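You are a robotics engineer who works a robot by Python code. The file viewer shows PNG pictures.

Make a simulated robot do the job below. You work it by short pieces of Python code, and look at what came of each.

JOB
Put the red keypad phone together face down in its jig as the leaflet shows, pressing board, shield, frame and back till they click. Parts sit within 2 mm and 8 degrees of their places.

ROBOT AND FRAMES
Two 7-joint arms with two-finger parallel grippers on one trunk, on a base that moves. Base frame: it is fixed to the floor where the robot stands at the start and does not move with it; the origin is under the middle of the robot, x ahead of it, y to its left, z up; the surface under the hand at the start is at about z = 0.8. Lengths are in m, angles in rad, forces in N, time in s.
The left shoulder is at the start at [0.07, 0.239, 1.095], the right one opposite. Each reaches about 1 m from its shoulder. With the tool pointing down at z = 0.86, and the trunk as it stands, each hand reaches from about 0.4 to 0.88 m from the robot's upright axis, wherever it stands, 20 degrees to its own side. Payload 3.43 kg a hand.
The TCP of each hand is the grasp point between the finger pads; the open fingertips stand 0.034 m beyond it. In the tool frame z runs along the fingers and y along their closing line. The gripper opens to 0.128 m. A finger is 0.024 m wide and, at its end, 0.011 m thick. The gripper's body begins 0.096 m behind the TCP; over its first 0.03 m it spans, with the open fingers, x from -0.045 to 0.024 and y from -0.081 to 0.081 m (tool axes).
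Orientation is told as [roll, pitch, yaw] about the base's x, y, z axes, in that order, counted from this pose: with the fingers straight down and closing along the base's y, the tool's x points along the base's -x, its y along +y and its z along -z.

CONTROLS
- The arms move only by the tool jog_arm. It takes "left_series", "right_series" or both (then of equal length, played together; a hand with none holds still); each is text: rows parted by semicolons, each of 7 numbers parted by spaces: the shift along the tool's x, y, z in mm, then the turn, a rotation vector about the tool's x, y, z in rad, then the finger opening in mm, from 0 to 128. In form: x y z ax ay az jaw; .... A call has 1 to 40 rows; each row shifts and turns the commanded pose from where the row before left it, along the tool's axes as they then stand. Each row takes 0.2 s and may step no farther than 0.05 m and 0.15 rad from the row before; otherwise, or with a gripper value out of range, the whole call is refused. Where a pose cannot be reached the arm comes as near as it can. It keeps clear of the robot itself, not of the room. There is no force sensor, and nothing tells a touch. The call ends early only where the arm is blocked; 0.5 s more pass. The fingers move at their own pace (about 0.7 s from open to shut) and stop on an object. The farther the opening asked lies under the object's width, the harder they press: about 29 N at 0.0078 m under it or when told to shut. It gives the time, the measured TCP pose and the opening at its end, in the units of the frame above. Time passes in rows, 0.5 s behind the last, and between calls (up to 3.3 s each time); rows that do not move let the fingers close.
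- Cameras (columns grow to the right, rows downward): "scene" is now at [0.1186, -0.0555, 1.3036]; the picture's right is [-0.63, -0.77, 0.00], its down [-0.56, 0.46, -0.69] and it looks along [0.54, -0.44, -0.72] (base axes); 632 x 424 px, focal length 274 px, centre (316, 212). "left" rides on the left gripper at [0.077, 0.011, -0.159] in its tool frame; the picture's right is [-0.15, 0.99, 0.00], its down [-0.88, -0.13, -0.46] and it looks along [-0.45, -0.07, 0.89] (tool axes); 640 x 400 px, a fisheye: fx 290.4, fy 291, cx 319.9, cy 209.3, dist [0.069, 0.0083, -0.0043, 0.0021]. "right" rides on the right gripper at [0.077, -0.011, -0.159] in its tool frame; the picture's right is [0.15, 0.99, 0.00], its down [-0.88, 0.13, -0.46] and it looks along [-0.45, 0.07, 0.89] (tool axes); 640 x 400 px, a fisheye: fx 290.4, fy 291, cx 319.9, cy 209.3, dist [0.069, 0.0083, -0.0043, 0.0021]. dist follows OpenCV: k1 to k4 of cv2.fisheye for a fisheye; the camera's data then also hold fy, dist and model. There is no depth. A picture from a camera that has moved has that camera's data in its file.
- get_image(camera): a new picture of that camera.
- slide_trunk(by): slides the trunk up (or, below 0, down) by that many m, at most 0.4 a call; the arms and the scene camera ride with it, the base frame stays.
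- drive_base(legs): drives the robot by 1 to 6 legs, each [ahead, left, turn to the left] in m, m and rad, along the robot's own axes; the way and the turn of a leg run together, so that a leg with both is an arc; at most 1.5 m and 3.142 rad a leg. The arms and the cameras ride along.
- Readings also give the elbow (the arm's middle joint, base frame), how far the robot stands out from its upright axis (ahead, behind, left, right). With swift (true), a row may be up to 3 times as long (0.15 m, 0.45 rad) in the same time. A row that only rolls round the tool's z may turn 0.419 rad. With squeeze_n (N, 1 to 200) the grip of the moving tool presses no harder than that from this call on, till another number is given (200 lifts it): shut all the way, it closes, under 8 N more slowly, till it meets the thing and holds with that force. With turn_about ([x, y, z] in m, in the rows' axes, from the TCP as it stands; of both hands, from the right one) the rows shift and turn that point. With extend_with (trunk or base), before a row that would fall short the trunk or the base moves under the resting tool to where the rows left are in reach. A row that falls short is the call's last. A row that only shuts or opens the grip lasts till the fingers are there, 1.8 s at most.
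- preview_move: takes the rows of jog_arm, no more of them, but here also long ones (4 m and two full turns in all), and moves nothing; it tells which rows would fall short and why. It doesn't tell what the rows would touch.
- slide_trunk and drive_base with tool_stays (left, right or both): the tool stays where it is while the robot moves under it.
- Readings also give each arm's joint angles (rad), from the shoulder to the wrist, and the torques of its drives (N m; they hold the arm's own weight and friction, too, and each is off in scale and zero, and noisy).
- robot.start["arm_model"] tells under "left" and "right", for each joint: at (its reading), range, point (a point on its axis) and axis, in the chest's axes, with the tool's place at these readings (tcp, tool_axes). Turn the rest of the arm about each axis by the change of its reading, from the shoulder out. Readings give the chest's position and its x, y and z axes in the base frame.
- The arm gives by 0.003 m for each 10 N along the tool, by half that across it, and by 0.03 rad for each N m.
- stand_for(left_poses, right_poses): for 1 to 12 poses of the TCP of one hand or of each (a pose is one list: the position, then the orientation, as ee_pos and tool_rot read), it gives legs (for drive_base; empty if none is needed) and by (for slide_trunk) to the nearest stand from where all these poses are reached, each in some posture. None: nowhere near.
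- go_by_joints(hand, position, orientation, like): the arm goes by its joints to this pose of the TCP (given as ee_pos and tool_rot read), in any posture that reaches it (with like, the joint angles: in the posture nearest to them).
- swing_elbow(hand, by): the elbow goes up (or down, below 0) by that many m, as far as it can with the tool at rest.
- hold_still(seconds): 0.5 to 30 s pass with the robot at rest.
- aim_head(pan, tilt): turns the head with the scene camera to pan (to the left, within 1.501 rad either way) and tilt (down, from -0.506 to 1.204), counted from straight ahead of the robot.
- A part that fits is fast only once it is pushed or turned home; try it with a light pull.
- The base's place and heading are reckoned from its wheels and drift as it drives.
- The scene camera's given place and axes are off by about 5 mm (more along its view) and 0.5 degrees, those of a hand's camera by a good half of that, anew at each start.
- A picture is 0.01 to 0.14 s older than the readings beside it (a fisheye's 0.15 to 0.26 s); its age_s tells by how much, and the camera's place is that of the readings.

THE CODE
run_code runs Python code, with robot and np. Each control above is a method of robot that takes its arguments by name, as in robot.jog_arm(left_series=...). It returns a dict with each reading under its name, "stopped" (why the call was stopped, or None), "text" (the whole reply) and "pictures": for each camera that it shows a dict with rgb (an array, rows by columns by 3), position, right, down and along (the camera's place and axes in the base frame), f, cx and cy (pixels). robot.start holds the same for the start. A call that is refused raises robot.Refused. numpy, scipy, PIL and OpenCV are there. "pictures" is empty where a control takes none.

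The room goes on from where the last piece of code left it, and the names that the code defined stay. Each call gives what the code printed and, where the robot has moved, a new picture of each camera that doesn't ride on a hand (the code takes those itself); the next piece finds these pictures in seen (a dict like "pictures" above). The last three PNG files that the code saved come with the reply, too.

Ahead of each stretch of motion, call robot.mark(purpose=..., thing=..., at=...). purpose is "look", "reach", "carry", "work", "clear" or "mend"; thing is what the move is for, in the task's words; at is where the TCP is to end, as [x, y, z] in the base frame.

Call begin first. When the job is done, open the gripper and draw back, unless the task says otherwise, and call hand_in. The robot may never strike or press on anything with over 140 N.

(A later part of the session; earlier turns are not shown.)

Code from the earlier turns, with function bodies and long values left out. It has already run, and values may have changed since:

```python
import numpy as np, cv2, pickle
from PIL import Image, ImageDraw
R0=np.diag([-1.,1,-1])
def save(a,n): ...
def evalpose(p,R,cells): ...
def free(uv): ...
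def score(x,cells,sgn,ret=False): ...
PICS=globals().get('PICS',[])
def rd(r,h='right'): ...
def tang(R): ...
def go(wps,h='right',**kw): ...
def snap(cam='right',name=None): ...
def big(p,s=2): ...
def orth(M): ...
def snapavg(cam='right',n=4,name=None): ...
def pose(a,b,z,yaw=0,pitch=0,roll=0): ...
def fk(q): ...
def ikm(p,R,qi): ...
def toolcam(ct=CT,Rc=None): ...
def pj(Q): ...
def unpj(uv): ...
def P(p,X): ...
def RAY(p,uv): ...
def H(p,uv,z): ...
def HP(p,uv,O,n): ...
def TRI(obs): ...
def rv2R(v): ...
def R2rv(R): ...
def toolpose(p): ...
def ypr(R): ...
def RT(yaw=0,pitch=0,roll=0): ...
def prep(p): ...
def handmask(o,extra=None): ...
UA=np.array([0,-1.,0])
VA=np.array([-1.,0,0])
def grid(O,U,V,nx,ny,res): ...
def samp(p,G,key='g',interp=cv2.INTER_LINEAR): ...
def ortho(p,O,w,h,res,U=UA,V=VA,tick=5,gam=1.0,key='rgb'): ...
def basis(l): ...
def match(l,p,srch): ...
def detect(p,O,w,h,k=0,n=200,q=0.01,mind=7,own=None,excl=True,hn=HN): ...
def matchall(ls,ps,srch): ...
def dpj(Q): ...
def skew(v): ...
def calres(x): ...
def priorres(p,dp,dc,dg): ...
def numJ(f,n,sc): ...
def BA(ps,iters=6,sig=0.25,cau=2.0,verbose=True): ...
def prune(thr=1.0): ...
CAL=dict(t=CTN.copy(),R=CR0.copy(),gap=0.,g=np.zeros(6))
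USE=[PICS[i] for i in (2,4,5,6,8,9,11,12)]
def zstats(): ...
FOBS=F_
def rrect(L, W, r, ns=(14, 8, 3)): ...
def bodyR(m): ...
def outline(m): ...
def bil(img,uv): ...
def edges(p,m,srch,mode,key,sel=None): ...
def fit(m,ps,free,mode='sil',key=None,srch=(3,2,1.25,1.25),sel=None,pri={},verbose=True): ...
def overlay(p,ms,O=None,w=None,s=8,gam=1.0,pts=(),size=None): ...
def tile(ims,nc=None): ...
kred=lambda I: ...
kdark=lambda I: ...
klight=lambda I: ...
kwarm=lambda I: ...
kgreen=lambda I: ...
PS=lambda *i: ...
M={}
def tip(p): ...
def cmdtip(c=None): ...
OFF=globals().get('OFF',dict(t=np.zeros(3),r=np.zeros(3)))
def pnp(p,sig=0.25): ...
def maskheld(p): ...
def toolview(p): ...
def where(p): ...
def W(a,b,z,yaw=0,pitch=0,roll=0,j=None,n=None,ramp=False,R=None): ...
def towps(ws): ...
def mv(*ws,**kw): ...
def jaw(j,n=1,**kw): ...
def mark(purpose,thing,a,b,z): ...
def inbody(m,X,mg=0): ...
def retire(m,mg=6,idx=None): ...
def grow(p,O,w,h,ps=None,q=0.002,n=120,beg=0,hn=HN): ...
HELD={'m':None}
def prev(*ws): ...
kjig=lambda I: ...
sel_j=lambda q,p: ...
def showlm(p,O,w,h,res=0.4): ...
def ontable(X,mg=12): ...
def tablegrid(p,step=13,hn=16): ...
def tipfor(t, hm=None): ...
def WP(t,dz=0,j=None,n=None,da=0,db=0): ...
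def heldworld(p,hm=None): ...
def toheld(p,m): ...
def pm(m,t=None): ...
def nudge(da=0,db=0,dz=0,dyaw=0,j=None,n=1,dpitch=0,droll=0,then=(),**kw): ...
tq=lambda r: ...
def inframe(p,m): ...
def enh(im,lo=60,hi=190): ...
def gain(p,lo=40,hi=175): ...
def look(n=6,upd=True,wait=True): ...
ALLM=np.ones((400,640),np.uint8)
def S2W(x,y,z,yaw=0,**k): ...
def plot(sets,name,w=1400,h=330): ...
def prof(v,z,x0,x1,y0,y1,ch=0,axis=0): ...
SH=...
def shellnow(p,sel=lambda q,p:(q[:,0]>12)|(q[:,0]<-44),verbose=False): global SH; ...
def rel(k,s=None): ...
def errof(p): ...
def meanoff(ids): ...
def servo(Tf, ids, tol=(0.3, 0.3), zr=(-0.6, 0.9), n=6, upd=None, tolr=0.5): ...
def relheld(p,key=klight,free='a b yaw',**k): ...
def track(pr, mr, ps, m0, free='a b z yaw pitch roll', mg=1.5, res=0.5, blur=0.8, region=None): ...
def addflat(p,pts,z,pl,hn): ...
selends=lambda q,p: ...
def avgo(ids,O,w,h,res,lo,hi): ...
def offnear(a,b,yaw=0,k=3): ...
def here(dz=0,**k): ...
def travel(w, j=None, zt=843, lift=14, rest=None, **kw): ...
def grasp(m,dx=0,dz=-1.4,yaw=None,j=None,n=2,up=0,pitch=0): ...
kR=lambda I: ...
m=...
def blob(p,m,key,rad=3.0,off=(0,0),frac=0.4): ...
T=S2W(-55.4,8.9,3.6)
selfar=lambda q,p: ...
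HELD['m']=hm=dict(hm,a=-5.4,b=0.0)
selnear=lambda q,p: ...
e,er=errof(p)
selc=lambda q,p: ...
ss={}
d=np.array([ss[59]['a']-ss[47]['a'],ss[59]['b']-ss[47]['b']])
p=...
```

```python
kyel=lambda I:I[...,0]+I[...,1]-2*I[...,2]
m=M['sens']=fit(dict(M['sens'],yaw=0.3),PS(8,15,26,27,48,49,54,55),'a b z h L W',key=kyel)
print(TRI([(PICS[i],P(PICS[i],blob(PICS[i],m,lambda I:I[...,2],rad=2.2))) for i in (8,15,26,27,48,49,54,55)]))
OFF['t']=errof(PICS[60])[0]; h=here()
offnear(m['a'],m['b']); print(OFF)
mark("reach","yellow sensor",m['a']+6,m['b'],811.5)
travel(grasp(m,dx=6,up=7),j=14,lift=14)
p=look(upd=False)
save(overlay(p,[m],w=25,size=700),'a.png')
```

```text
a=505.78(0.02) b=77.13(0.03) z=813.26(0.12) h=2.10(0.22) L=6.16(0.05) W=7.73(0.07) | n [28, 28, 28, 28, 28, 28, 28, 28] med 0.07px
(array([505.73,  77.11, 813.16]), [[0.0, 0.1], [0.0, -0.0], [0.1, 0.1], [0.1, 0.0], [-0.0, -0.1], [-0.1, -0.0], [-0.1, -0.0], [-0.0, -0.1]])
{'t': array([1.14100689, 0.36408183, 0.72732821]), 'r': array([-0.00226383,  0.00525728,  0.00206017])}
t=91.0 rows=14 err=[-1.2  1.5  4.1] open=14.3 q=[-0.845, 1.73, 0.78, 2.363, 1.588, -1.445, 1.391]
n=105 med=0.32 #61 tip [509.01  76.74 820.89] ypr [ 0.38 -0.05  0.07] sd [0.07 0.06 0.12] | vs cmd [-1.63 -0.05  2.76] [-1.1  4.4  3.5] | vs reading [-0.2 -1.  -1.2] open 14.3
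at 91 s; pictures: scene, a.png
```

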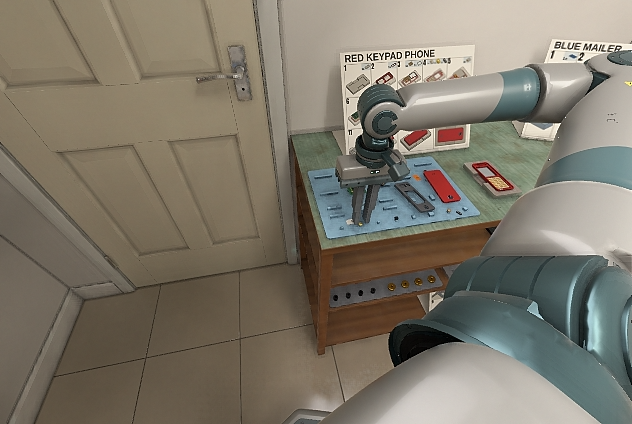

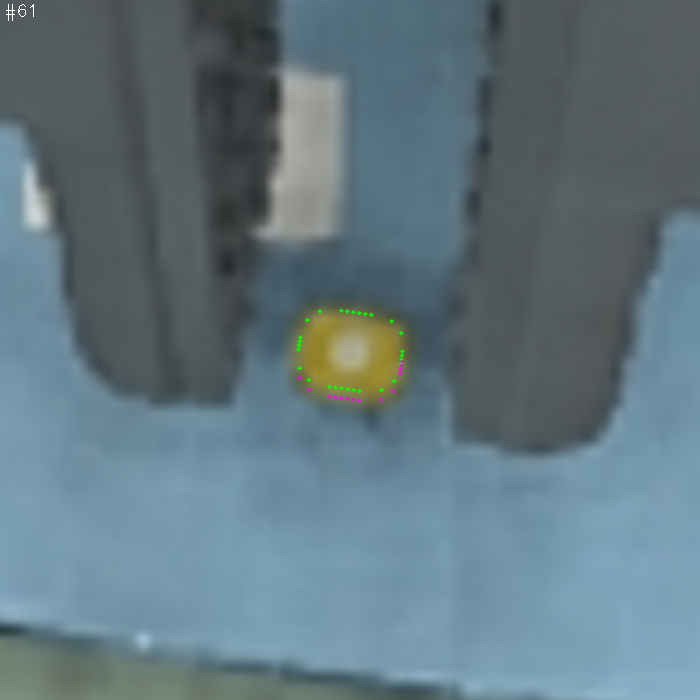

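```python
m=M['sens']=dict(m,h=3.2,z=813.15)
e,er=errof(p); OFF['t']=e*[0.85,1,0.85]; OFF['r']=er
mv(grasp(m,dx=5,dz=-1.7,j=11.5))
p=look(upd=False); hm0=toheld(p,m); pm(hm0)
print(blob(toolview(p),hm0,lambda I:I[...,2],rad=2.2))
```

```text
t=92.8 rows=2 err=[-1.3 -0.2  3.3] open=11.2 q=[-0.864, 1.737, 0.763, 2.353, 1.569, -1.417, 1.395]
n=96 med=0.37 #62 tip [511.35  77.39 811.22] ypr [0.02 0.19 0.07] sd [0.07 0.06 0.12] | vs cmd [-0.82  0.19  2.11] [ 0.1  7.7 -1.3] | vs reading [ 0.7 -0.  -0.7] open 11.2
a=-5.57 b=-0.26 z=1.91 yaw=0.28 pitch=-0.19 roll=-0.07 
[-5.54139266 -0.29910318  1.91399507]
at 93 s; pictures: scene
```

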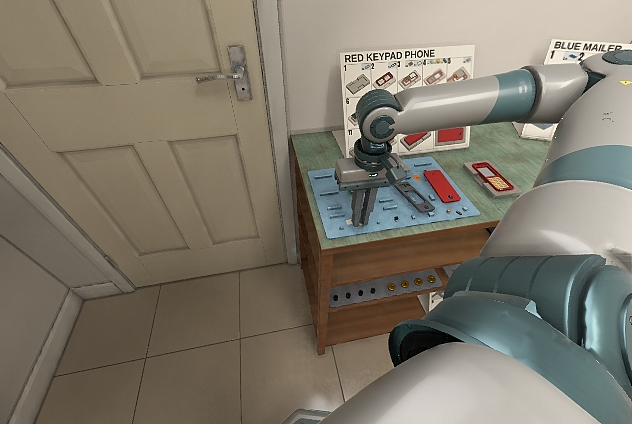

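```python
kB=lambda I:I[...,2]
r=jaw(0,squeeze_n=4)
retire(m); HELD['m']=dict(hm0,b=0.0)
p=look(upd=False); hm1=toheld(p,m); pm(hm1)
c=blob(toolview(p),dict(hm1,b=0),kB,rad=2.2); print(c)
save(overlay(toolview(p),dict(hm1,a=c[0],b=c[1]),w=16,size=600),'b.png')
assert 6.5<r['right_opening']*1000<8.8
HELD['m']=hm=dict(hm1,a=c[0],b=c[1],yaw=0,pitch=0,roll=0)
T=S2W(53.7,-14.4,hm['z']+1.1)
offnear(T['a'],T['b'],k=4); print(OFF)
mark("carry","yellow sensor",T['a']+5.5,T['b'],819.3)
travel(WP(T,dz=6),lift=14)
p=look(upd=False)
save(overlay(p,[heldworld(p),dict(SH,col=(0,0,255))],O=[620,-350,818],w=85,size=1200,gam=.8),'a.png')
print('held',blob(toolview(p),hm,kB,rad=2.2).round(2))
```

```text
t=94.0 open=7.0 stopped=None
n=97 med=0.33 #63 tip [511.58  77.45 811.05] ypr [0.01 0.19 0.07] sd [0.06 0.05 0.11] | vs cmd [-0.58  0.25  1.94] [ 0.2  7.6 -1.6] | vs reading [ 0.7  0.  -0.7] open 7.1
a=-5.81 b=-0.32 z=2.08 yaw=0.29 pitch=-0.19 roll=-0.07 
[-4.47055213  0.83104363  2.08378507]
{'t': array([-0.84199089, -0.07394008,  1.72081356]), 'r': array([ 0.00106186,  0.00271162, -0.00185534])}
t=98.1 rows=15 err=[0.1 0.1 2.8] open=7.1 q=[-0.684, 1.407, 0.949, 1.133, 1.342, -1.747, -0.101]
n=196 med=0.10 #64 tip [ 664.19 -361.76  825.95] ypr [ 0.6   0.24 -0.16] sd [0.02 0.03 0.04] | vs cmd [-0.57 -0.56  2.29] [-1.8  6.9  1.8] | vs reading [-0.7  0.  -0.5] open 7.1
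held [-4.34  0.95  2.08]
at 99 s; pictures: scene, b.png, a.png
```

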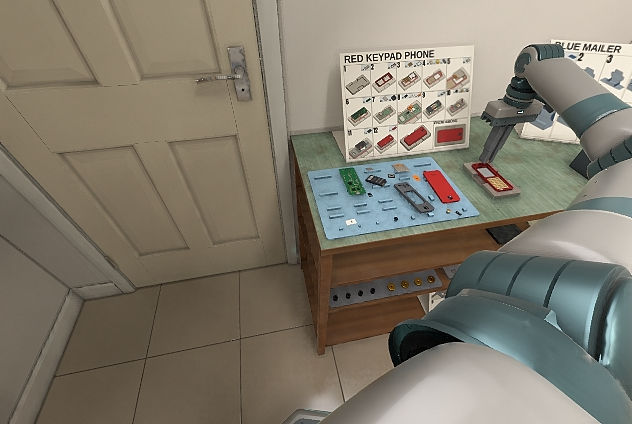

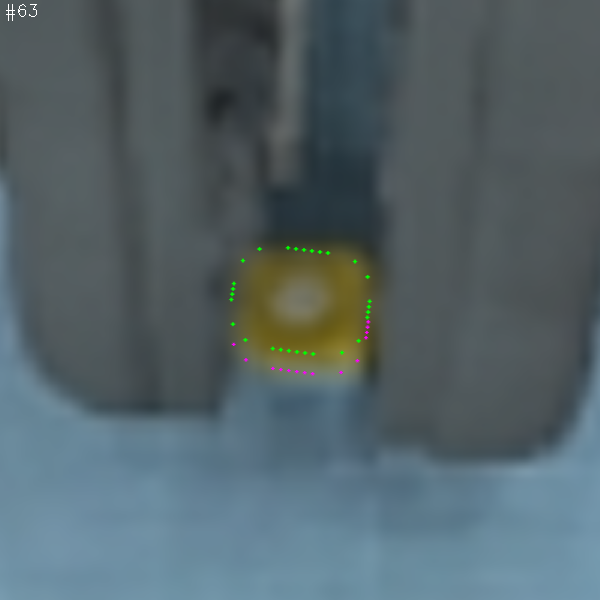

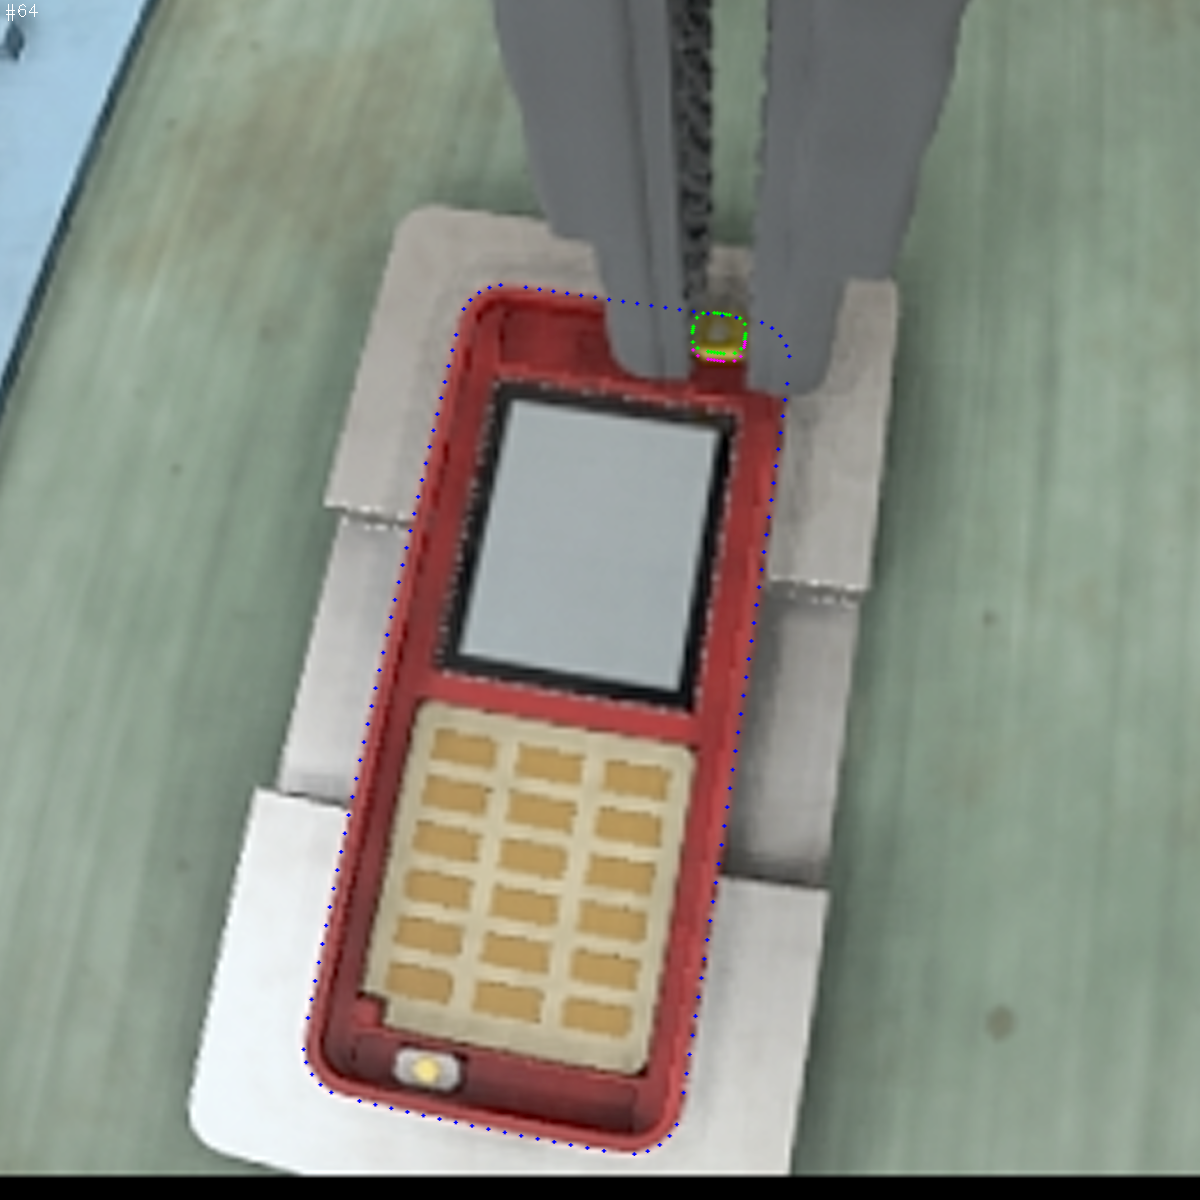

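```python
o=0
def fpts(o): return [[x,s*(o+CAL['gap'])/2,0] for x in (-12,12) for s in (-1,1)]
ims=[overlay(toolview(PICS[i]),[],O=[-5,0,1],w=11,size=660,gam=.7,pts=fpts(PICS[i]['o'])) for i in (62,63,64,57)]
save(tile(ims,2),'a.png')
print(TRI([(PICS[60],P(PICS[60],blob(PICS[60],dict(S2W(-55.4,8.9,-4.5)),lambda I:I[...,1]-I[...,2],rad=2.2))),(p,P(p,blob(p,S2W(-55.4,8.9,-4.5),lambda I:I[...,1]-I[...,2],rad=2.2)))]),S2W(-55.4,8.9,-4.5))
```

```text
(array([ 550.13, -337.58,  813.07]), [[0.0, 0.0], [-0.0, -0.0]]) {'a': np.float64(550.1888085717325), 'b': np.float64(-337.92157135376027), 'z': np.float64(813.781485998241), 'yaw': np.float64(0.39240879873668655)}
at 99 s; pictures: a.png
```

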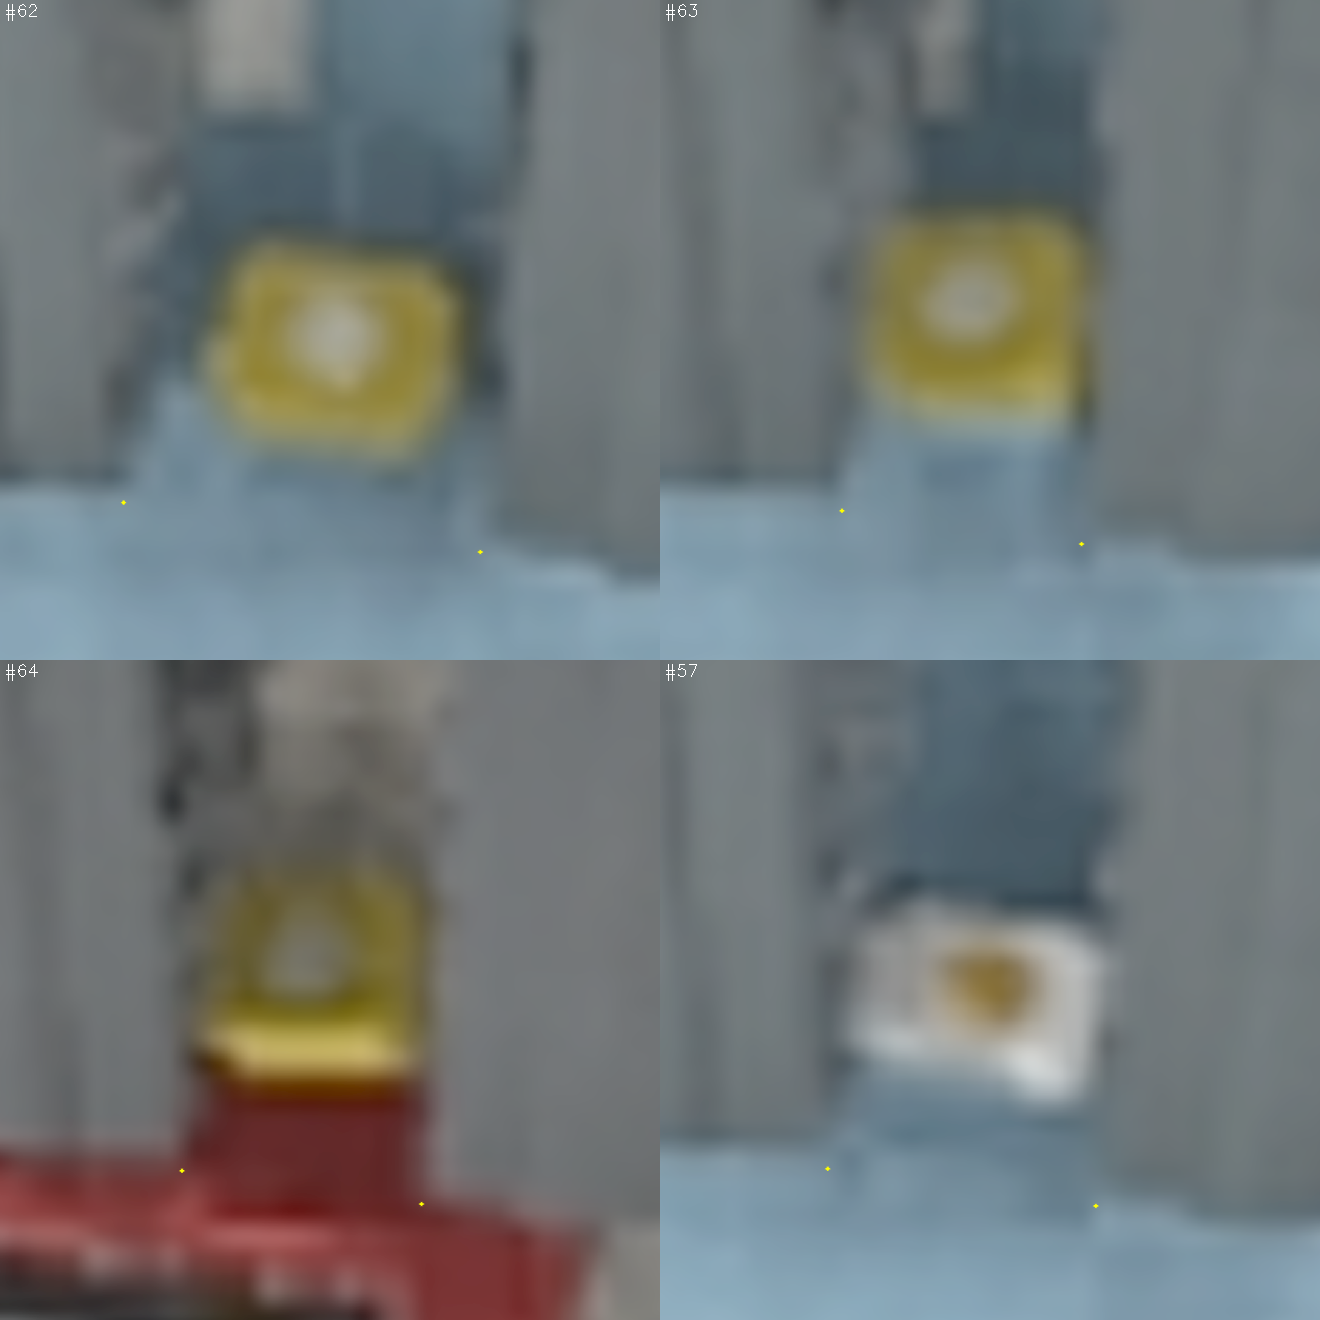

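```python
shellnow(p,lambda q,p:q[:,0]<200,True)
HELD['m']=hm=dict(hm,a=-4.8,b=0.1,z=2.08)
T=S2W(53.7,-13.95,hm['z']+1.0)
e,er=errof(p); OFF['t']=0.8*e+0.2*OFF['t']; OFF['r']=er
mv(WP(T,n=2))
p=look(upd=False); shellnow(p,lambda q,p:q[:,0]<200,True); c=rel(heldworld(p)); print('held',blob(toolview(p),dict(hm,b=.8),kB,rad=2.2).round(2))
```

```text
a=605.86(0.04) b=-346.50(0.02) yaw=0.39(0.04) | n [107] med 0.06px
t=99.6 rows=2 err=[0.  0.1 2.2] open=7.1 q=[-0.682, 1.4, 0.934, 1.14, 1.347, -1.728, -0.087]
n=195 med=0.10 #65 tip [ 665.02 -359.99  818.73] ypr [0.19 0.04 0.07] sd [0.02 0.03 0.04] | vs cmd [-0.07 -0.3   1.63] [-0.6  7.6 -1.8] | vs reading [-0.3 -0.5 -0.7] open 7.1
a=605.85(0.05) b=-346.51(0.02) yaw=0.40(0.04) | n [102] med 0.06px
in shell frame [ 54.27 -13.77   2.53] yaw -0.21 pitch 0.04 roll 0.07
held [-4.39  1.    2.08]
at 100 s; pictures: scene
```

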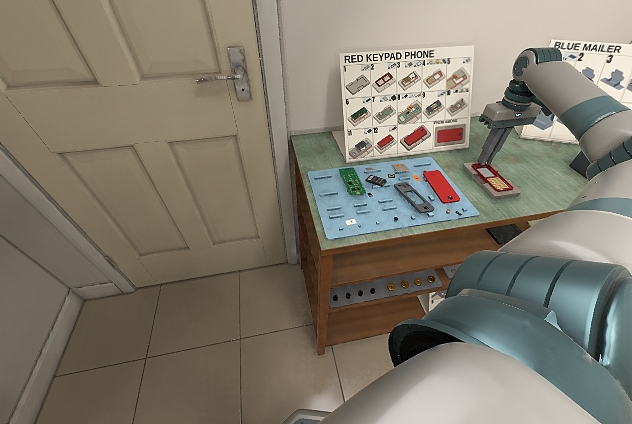

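```python
for i in (47,51,53,64,65): fit(SH,[PICS[i]],'a',key=kred,sel=lambda q,p:q[:,0]>58)
nudge(-0.5,-0.1,0.2)
p=look(upd=False); shellnow(p,lambda q,p:q[:,0]>-55,True); c=rel(heldworld(p))
```

```text
a=605.51(0.08) | n [22] med 0.06px
a=605.65(0.07) | n [17] med 0.06px
a=605.61(0.06) | n [20] med 0.03px
a=605.67(0.22) | n [2] med 0.05px
a=605.52(0.33) | n [1] med 0.01px
t=100.6 rows=1 err=[0.1 0.5 1.8] open=7.1 q=[-0.682, 1.398, 0.935, 1.143, 1.347, -1.73, -0.086]
n=198 med=0.09 #66 tip [ 664.65 -358.97  819.15] ypr [0.21 0.03 0.06] sd [0.02 0.03 0.04] | vs cmd [0.07 0.81 1.84] [-0.7  7.6 -1.5] | vs reading [ 0.1  0.2 -0.3] open 7.1
a=605.54(0.28) b=-346.51(0.02) yaw=0.41(0.05) | n [80] med 0.05px
in shell frame [ 54.22 -12.77   2.95] yaw -0.2 pitch 0.03 roll 0.06
at 101 s; pictures: scene
```

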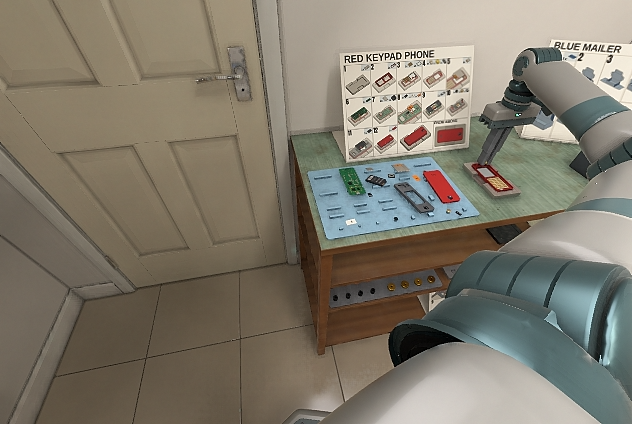

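```python
src=open('lib9.py').read()
src=src[:src.index("def servo")]+r'''
def servo(Tf,ids,tol=(0.35,0.35),zr=(-0.6,0.9),n=3,upd=None,tolr=0.6):
    for k in range(n+1):
        p=PICS[-1]
        if upd: upd(p)
        x,R=Tf(); t,Rt_=tip(p); d=t-x; dr=np.degrees(R2rv(Rt_@R.T)); print('   miss',d.round(2),'deg',dr.round(2))
        if abs(d[0])<tol[0] and abs(d[1])<tol[1] and zr[0]<d[2]<zr[1] and np.abs(dr).max()<tolr: return True
        if k==n: return False
        e=[errof(PICS[i]) for i in ids]; w=0.65**np.arange(len(e))[::-1]; OFF['t']=np.average([q[0] for q in e],0,w); OFF['r']=e[-1][1]
        if np.abs(dr).max()<tolr*0.8: R=rv2R(OFF['r'])@cmdtip()[1]
        st=x-OFF['t']-cmdtip()[0]
        if np.linalg.norm(st)<0.45:
            u=-d*[1,1,0.3]; u/=np.linalg.norm(u)
            while np.linalg.norm(st)<0.45: st=st+u*0.03; x=x+u*0.03
        mv(W(*x,R=R)); q=look(upd=False); ids.append(q['idx'])
'''
open('lib9.py','w').write(src); exec(src)
SH['a']=605.62
ids=[64,65,66]
ok=servo(lambda:tipfor(S2W(53.7,-13.95,hm['z']+1.0)),ids); p=PICS[-1]; print(ok)
fit(SH,[p],'b yaw',key=kred); rel(heldworld(p))
```

```text
miss [ 0.43  1.17 -0.14] deg [ 0.06  0.04 -0.2 ]
t=101.6 rows=1 err=[-1.9 -0.1  1.5] open=7.1 q=[-0.682, 1.396, 0.937, 1.143, 1.346, -1.731, -0.087]
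n=195 med=0.09 #67 tip [ 663.85 -360.09  818.49] ypr [0.18 0.04 0.09] sd [0.02 0.03 0.04] | vs cmd [-0.47  0.23  1.07] [-0.3  7.6 -1.9] | vs reading [ 0.3 -0.2 -0.8] open 7.1
   miss [-0.36  0.05 -0.79] deg [ 0.09  0.04 -0.23]
t=102.4 rows=1 err=[-1.7 -0.5  1.5] open=7.1 q=[-0.682, 1.398, 0.935, 1.14, 1.346, -1.73, -0.089]
n=203 med=0.10 #68 tip [ 664.64 -360.45  819.19] ypr [0.2  0.03 0.08] sd [0.02 0.03 0.04] | vs cmd [ 0.09 -0.1   1.39] [-0.5  7.6 -1.7] | vs reading [-0.5 -0.8 -0.7] open 7.1
   miss [ 0.42 -0.31 -0.09] deg [ 0.08  0.04 -0.21]
t=103.2 rows=1 err=[1.2 0.  2.4] open=7.1 q=[-0.682, 1.4, 0.935, 1.138, 1.346, -1.73, -0.091]
n=199 med=0.10 #69 tip [ 664.65 -360.42  819.21] ypr [0.2  0.04 0.08] sd [0.02 0.03 0.04] | vs cmd [ 0.48 -0.32  1.39] [-0.5  7.6 -1.6] | vs reading [-0.5 -0.8 -0.8] open 7.1
   miss [ 0.43 -0.28 -0.07] deg [ 0.08  0.04 -0.21]
False
b=-346.53(0.02) yaw=0.40(0.04) | n [103] med 0.06px
in shell frame [ 54.13 -14.22   3.01] yaw -0.21 pitch 0.04 roll 0.08
at 104 s; pictures: scene
```

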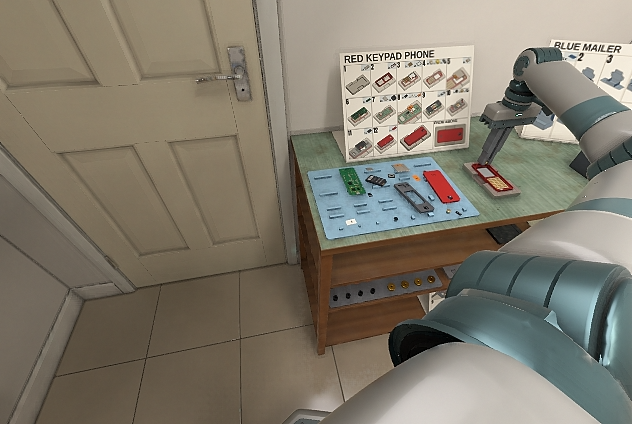

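```python
nudge(-0.15,0.1,0.55)
p=look(upd=False); c=rel(heldworld(p))
```

```text
t=104.1 rows=1 err=[ 0.9 -0.1  2. ] open=7.1 q=[-0.682, 1.398, 0.937, 1.14, 1.344, -1.731, -0.089]
n=199 med=0.09 #70 tip [ 664.05 -360.42  819.57] ypr [0.2  0.03 0.08] sd [0.02 0.03 0.04] | vs cmd [ 0.03 -0.42  1.2 ] [-0.4  7.5 -1.6] | vs reading [ 0.2  0.8 -1.5] open 7.1
in shell frame [ 53.53 -14.22   3.37] yaw -0.21 pitch 0.03 roll 0.08
at 105 s; pictures: scene
```

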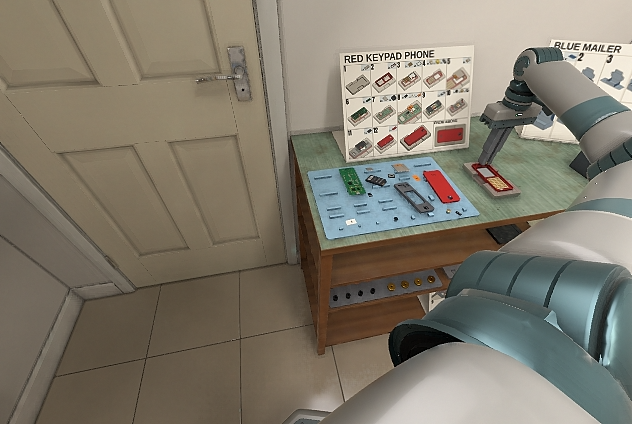

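```python
mark("clear","yellow sensor",664,-360,835)
jaw(11.5); HELD['m']=None
p=look(upd=False)
k=dict(m,**S2W(53.7,-14.4,-4.9)); c=blob(p,k,kB,rad=2.2); rel(dict(k,a=c[0],b=c[1]))
save(tile([overlay(p,[k],w=14,size=700,gam=.7),overlay(p,[],O=[k['a'],k['b'],k['z']],w=14,size=700,gam=.7)]),'b.png')
```

```text
t=105.2 open=11.2 stopped=None
n=191 med=0.09 #71 tip [ 663.43 -360.45  819.93] ypr [0.19 0.11 0.11] sd [0.02 0.03 0.04] | vs cmd [-0.6  -0.45  1.56] [ 0.   8.9 -1.8] | vs reading [ 0.2  0.9 -1.5] open 11.2
in shell frame [ 54.28 -14.5   -4.9 ] yaw 0.0 pitch 0 roll 0
at 106 s; pictures: scene, b.png
```

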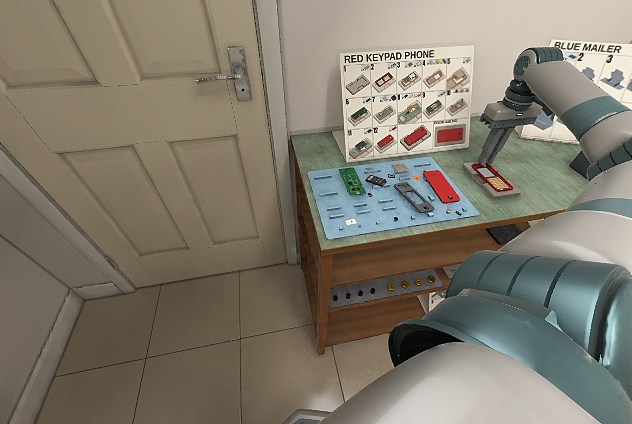

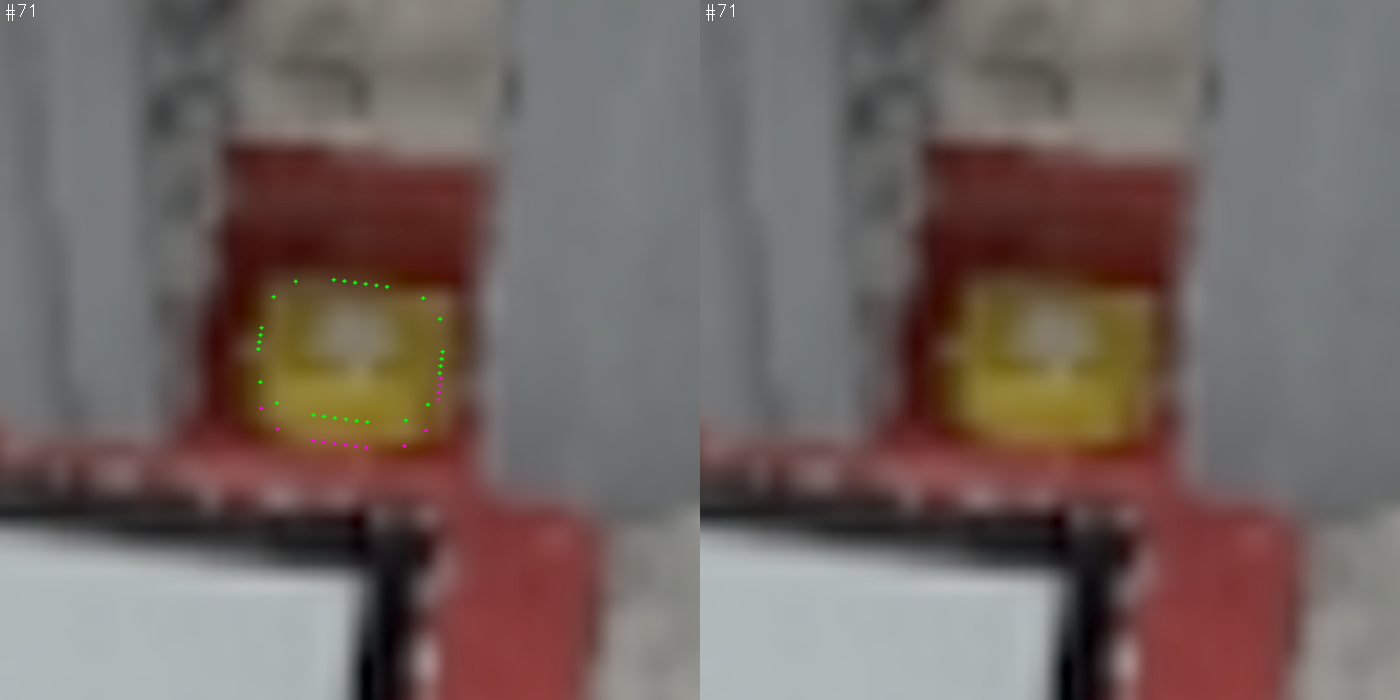

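```python
PICS[71]['sens']=1
m=M['ear']=fit(dict(M['ear'],h=3.3),PS(8,15,16,24,26,54,55,58,59),'a b z L W r yaw',key=lambda I:-I[...,2])
def foot(im,O,w,h,res,wp,o,t=11.0,col=(255,255,0)):
    I=Image.fromarray(im); d=ImageDraw.Draw(I); Rw=wp['R']@R0
    for s in (-1,1):
        q=np.array([[x,s*y,0] for x,y in ((-12,o/2),(12,o/2),(12,o/2+t),(-12,o/2+t),(-12,o/2))])@Rw.T+wp['t']
        d.line([((O[1]+w/2-x[1])/res,(O[0]+h/2-x[0])/res) for x in q],fill=col)
    return np.array(I)
g=grasp(m,dx=3,yaw=m['yaw']-90)
O=np.array([503,-180,809.8])
save(tile([foot(ortho(PICS[i],O,70,60,0.1),O,70,60,0.1,g,20) for i in (15,58)]),'a.png')
tv=toolview(PICS[8])
for o,s,xx,z,uv,sg in FOBS: print(o,s,xx,H(tv,np.array(uv),0).round(2))
```

```text
a=499.23(0.03) b=-182.09(0.03) z=806.34(0.03) L=14.60(0.09) W=5.79(0.06) r=2.46(0.15) yaw=25.93(0.50) | n [28, 23, 28, 28, 28, 28, 28, 28, 28] med 0.08px
127.8 -1 12 [-11.92 -64.58   0.  ]
127.8 -1 -12 [ 11.8  -64.88   0.  ]
127.8 1 12 [-11.76  64.57   0.  ]
127.8 1 -12 [11.56 64.51  0.  ]
66.2 -1 12 [-12.05 -33.67   0.  ]
66.2 -1 -12 [ 11.75 -33.62   0.  ]
66.2 1 12 [-11.73  33.83   0.  ]
66.2 1 -12 [11.93 33.83  0.  ]
at 106 s; pictures: a.png
```

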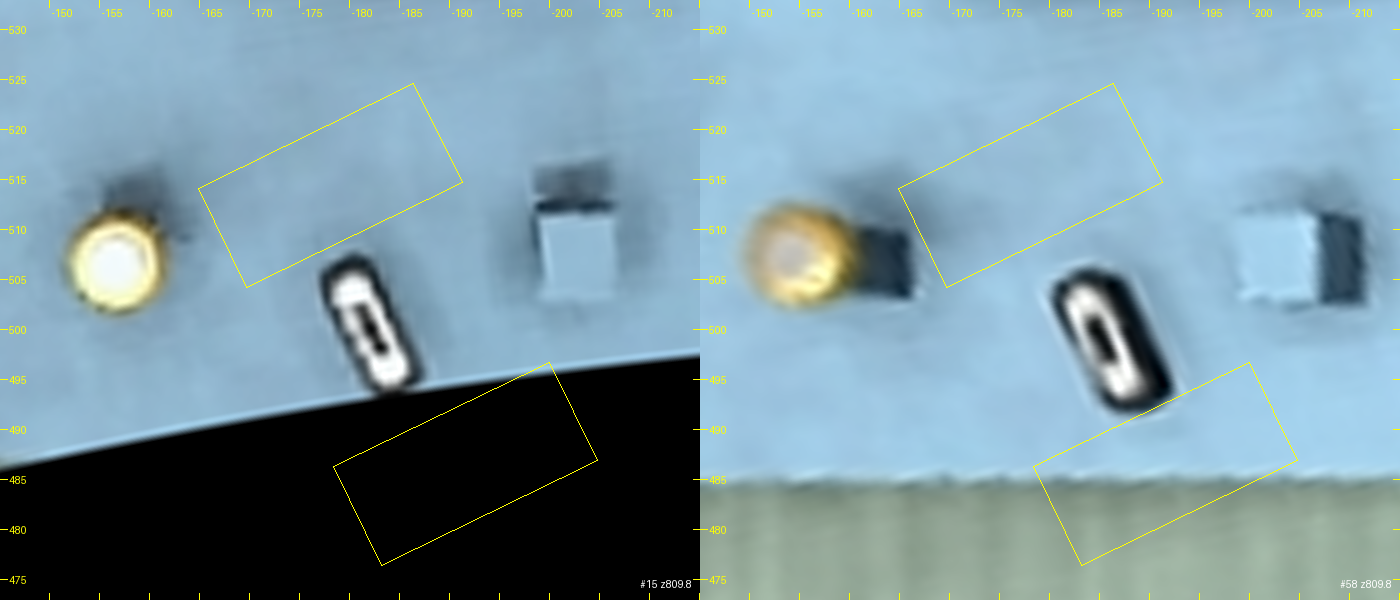

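```python
p=look(n=20,upd=False,wait=False); USE.pop()
sv=inframe(p,SH); pv=inframe(PICS[62],dict(M['sens'],a=M['sens']['a']-53.7,b=M['sens']['b']+14.4,z=M['sens']['z']+4.9,yaw=0))
save(tile([ortho(v,np.array([53.7,-14.4,-4.9]),18,18,0.028,tick=1,gam=.75) for v in (sv,pv)]),'a.png')
plot([[prof(sv,-4.9,46,62,-15.5,-13.3,ch) for ch in (0,1,2)],[prof(pv,-4.9,46,62,-15.5,-13.3,ch) for ch in (0,1,2)],[prof(sv,-4.9,53.5,55,-21,-8,ch,1) for ch in (0,1,2)]],'b.png',h=280)
```

```text
n=195 med=0.10 #72 tip [ 663.43 -360.45  819.93] ypr [0.19 0.11 0.11] sd [0.02 0.03 0.04] | vs cmd [-0.6  -0.45  1.56] [ 0.   8.9 -1.8] | vs reading [ 0.2  0.9 -1.5] open 11.2
at 106 s; pictures: a.png, b.png
```

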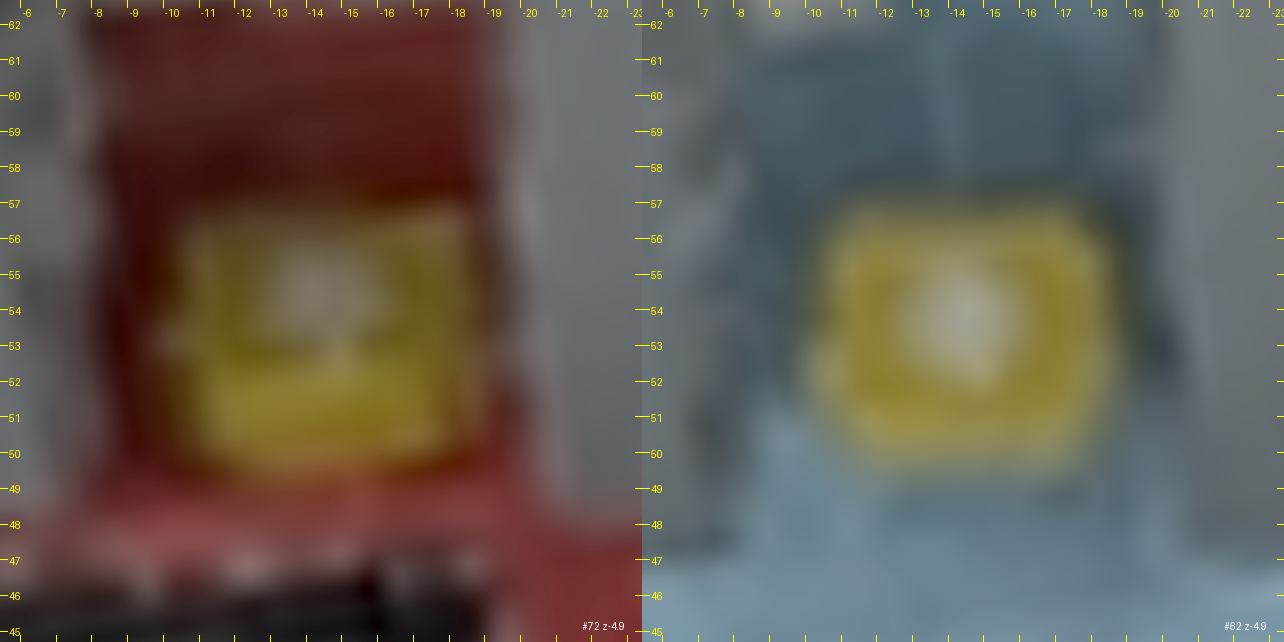

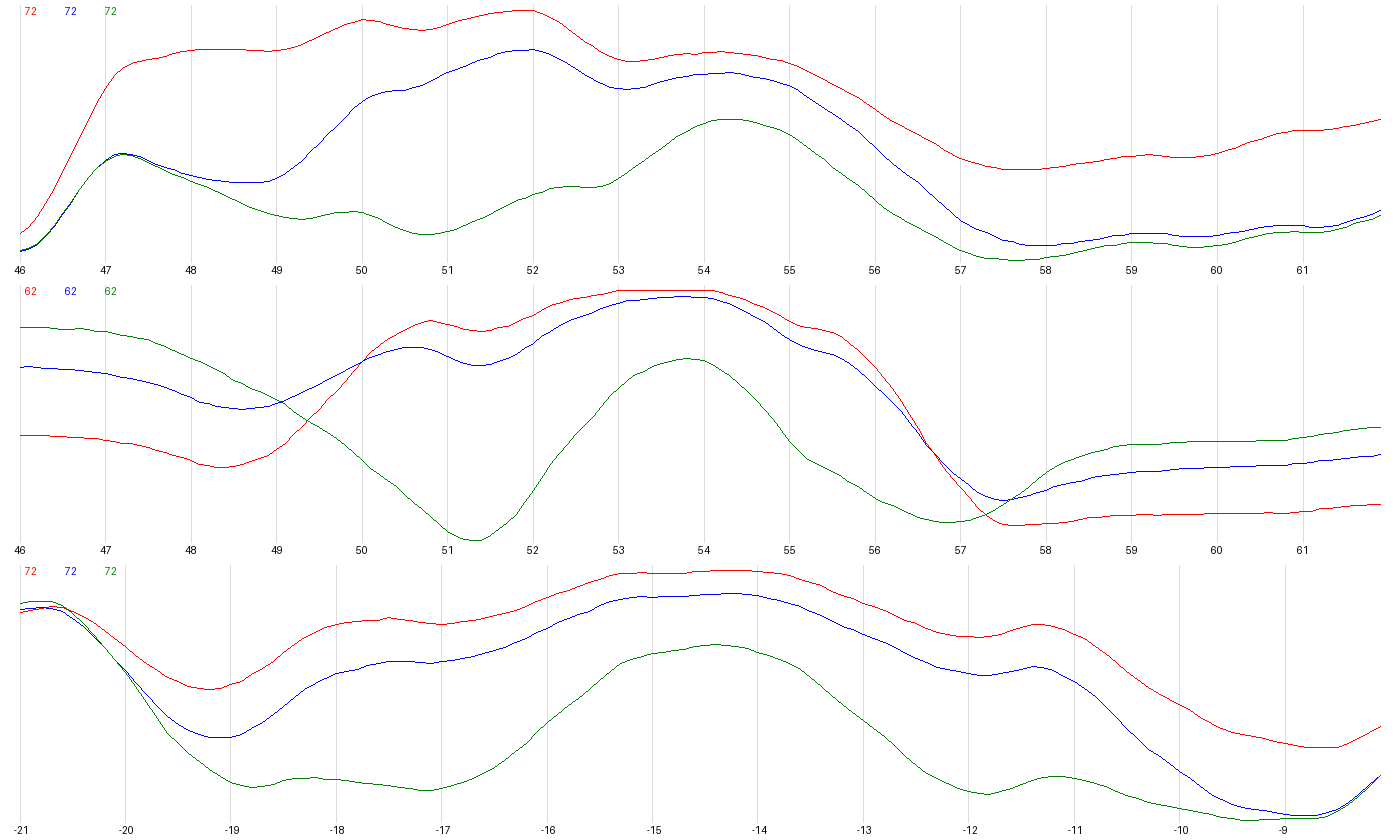

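```python
def SW(x,y,z,yaw=0,**k):
    t=S2W(x,y,z,yaw); return W(t['a'],t['b'],t['z'],t['yaw'],**k)
def tiprel(p):
    t,R=tip(p); c=(t-[SH['a'],SH['b'],SH['z']])@bodyR(SH); print('tip in shell frame',c.round(2)); return c
e=[errof(PICS[i]) for i in (67,68,69,70,71)]; OFF['t']=np.mean([q[0] for q in e],0); OFF['r']=e[-1][1]
t=S2W(40,-11.8,-3.9); mark("mend","yellow sensor",t['a'],t['b'],t['z'])
mv(SW(50,-13,5,-0.2,j=0,n=1),SW(35.5,-11.8,3,-0.2,n=2),SW(35.5,-11.8,-3.9,-0.2,n=2))
p=look(upd=False); shellnow(p,lambda q,p:q[:,0]<200,True); tiprel(p)
save(overlay(p,[dict(SH,col=(0,0,255))],O=[640,-352,815],w=45,size=900,gam=.8),'a.png')
```

```text
t=107.5 rows=5 err=[-0.6  1.   3. ] open=0.0 q=[-0.679, 1.316, 1.014, 1.248, 1.274, -1.794, -0.068]
n=213 med=0.08 #73 tip [ 640.46 -358.37  814.82] ypr [ 0.34 -0.15 -0.09] sd [0.02 0.03 0.03] | vs cmd [-0.84 -0.52  1.76] [-1.6  6.2  0.5] | vs reading [-0.1 -0.9 -1.1] open 0.0
a=605.90(0.04) b=-346.16(0.03) yaw=0.28(0.05) | n [91] med 0.05px
tip in shell frame [ 34.5  -12.38  -3.46]
at 108 s; pictures: scene, a.png
```

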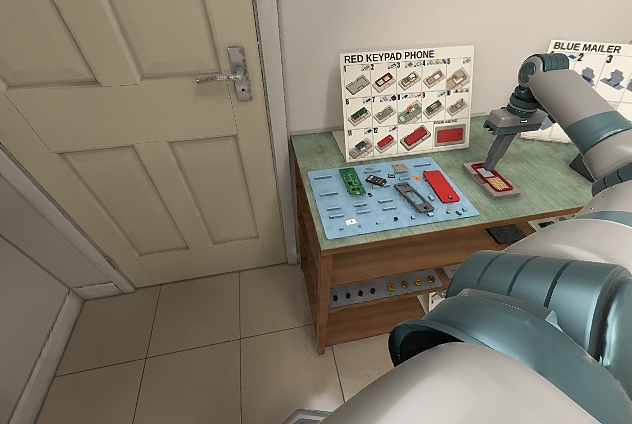

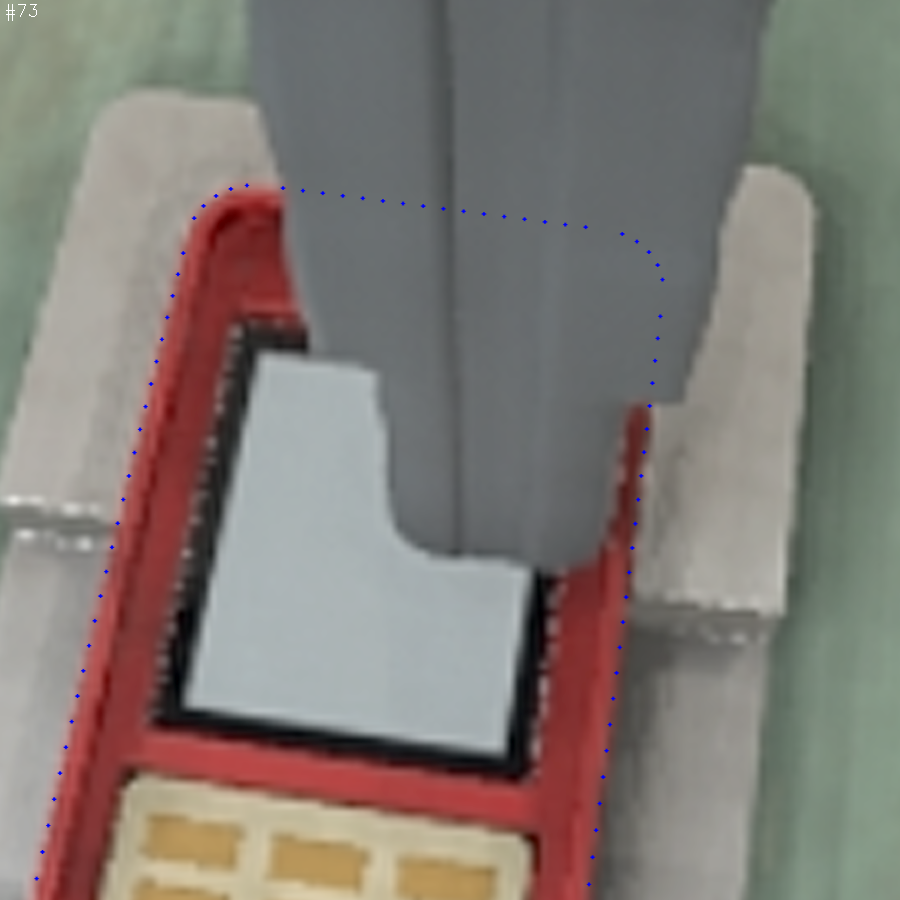

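```python
PICS[73]['contact']=1
nudge(5.5,0.3,0,n=3)
p=look(upd=False); p['contact']=1; shellnow(p,lambda q,p:q[:,0]<200,True); tiprel(p)
```

```text
t=109.1 rows=3 err=[-0.5 -0.8  3.2] open=0.0 q=[-0.675, 1.332, 0.993, 1.225, 1.286, -1.78, -0.072]
n=211 med=0.08 #74 tip [ 646.13 -358.48  814.82] ypr [ 0.29 -0.11 -0.12] sd [0.02 0.03 0.03] | vs cmd [-0.67 -0.94  1.76] [-2.   7.  -0.4] | vs reading [-0.1 -1.4 -1.2] open 0.0
a=606.41(0.04) b=-346.32(0.03) yaw=0.30(0.05) | n [95] med 0.07px
tip in shell frame [ 39.66 -12.37  -3.47]
at 110 s; pictures: scene
```

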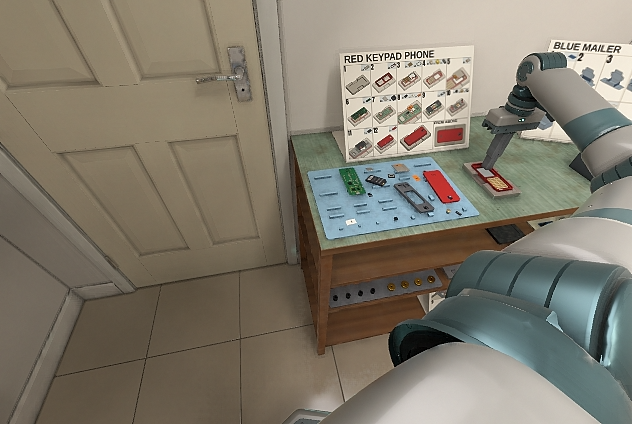

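```python
t=S2W(37,-10,12); mark("clear","yellow sensor",t['a'],t['b'],t['z'])
nudge(-2.5,0,1.2,then=[(0,2,14,21,2)])
p=look(upd=False); shellnow(p,lambda q,p:q[:,0]<200,True)
fit(SH,[p],'a',key=kred,sel=lambda q,p:q[:,0]>58)
sv=inframe(p,SH)
k=dict(M['sens'],**S2W(53.7,-14.4,-4.4)); c=blob(p,k,kB,rad=2.2); rel(dict(k,a=c[0],b=c[1]))
save(tile([ortho(v,np.array([53.7,-14.4,-4.4]),18,18,0.028,tick=1,gam=.75) for v in (sv,pv)]),'a.png')
```

```text
t=110.8 rows=3 err=[-0.6  0.5  0.9] open=21.2 q=[-0.667, 1.333, 1.025, 1.243, 1.274, -1.822, -0.063]
n=229 med=0.08 #75 tip [ 644.43 -355.75  829.22] ypr [ 0.31 -0.08 -0.07] sd [0.02 0.03 0.03] | vs cmd [ 0.13 -0.21  0.96] [-1.2  7.6  0. ] | vs reading [ 0.7  0.2 -0.3] open 21.2
a=607.60(0.05) b=-344.95(0.15) yaw=-3.67(0.26) | n [35] med 0.09px
a=607.55(0.10) | n [9] med 0.07px
in shell frame [ 52.1  -19.04  -4.4 ] yaw 0.0 pitch 0 roll 0
at 111 s; pictures: scene, a.png
```

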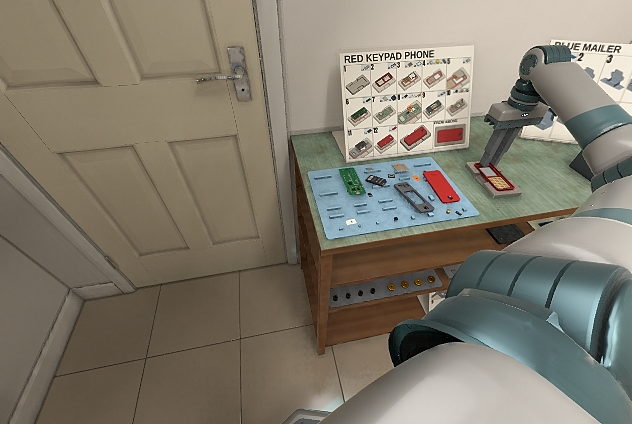

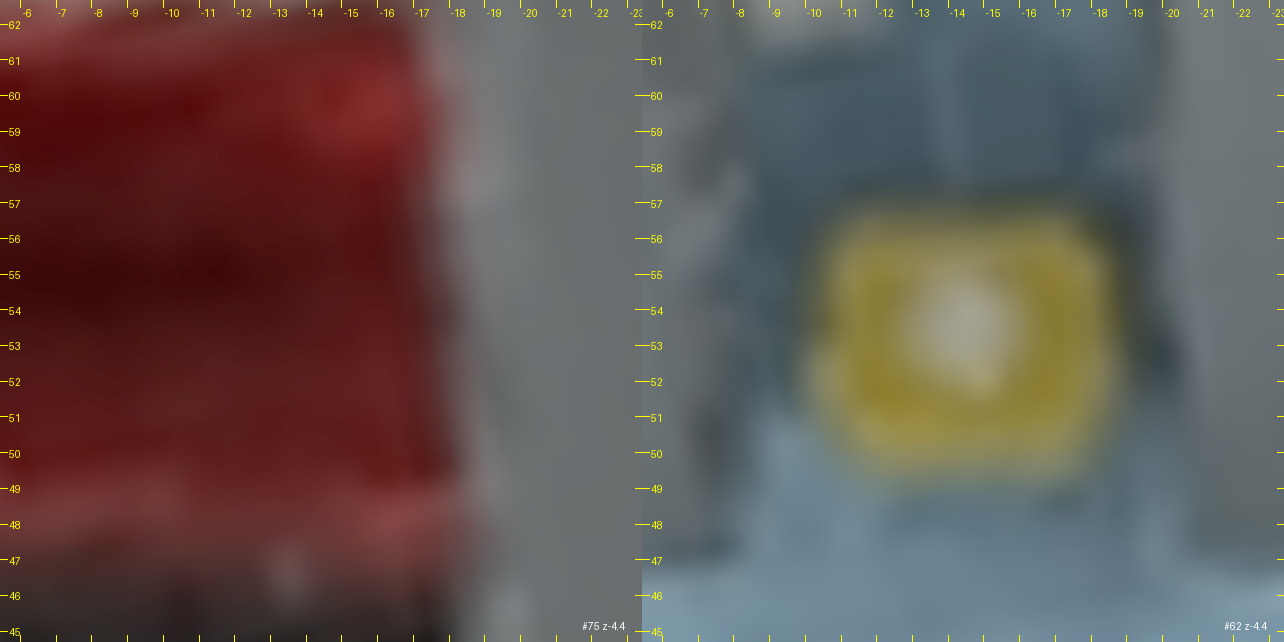

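```python
save(big(p),'a.png')
save(tile([ortho(q,np.array([615,-350,815.]),110,170,0.16,tick=10,gam=.8) for q in (PICS[64],p)]),'b.png')
```

```text
at 111 s; pictures: a.png, b.png
```

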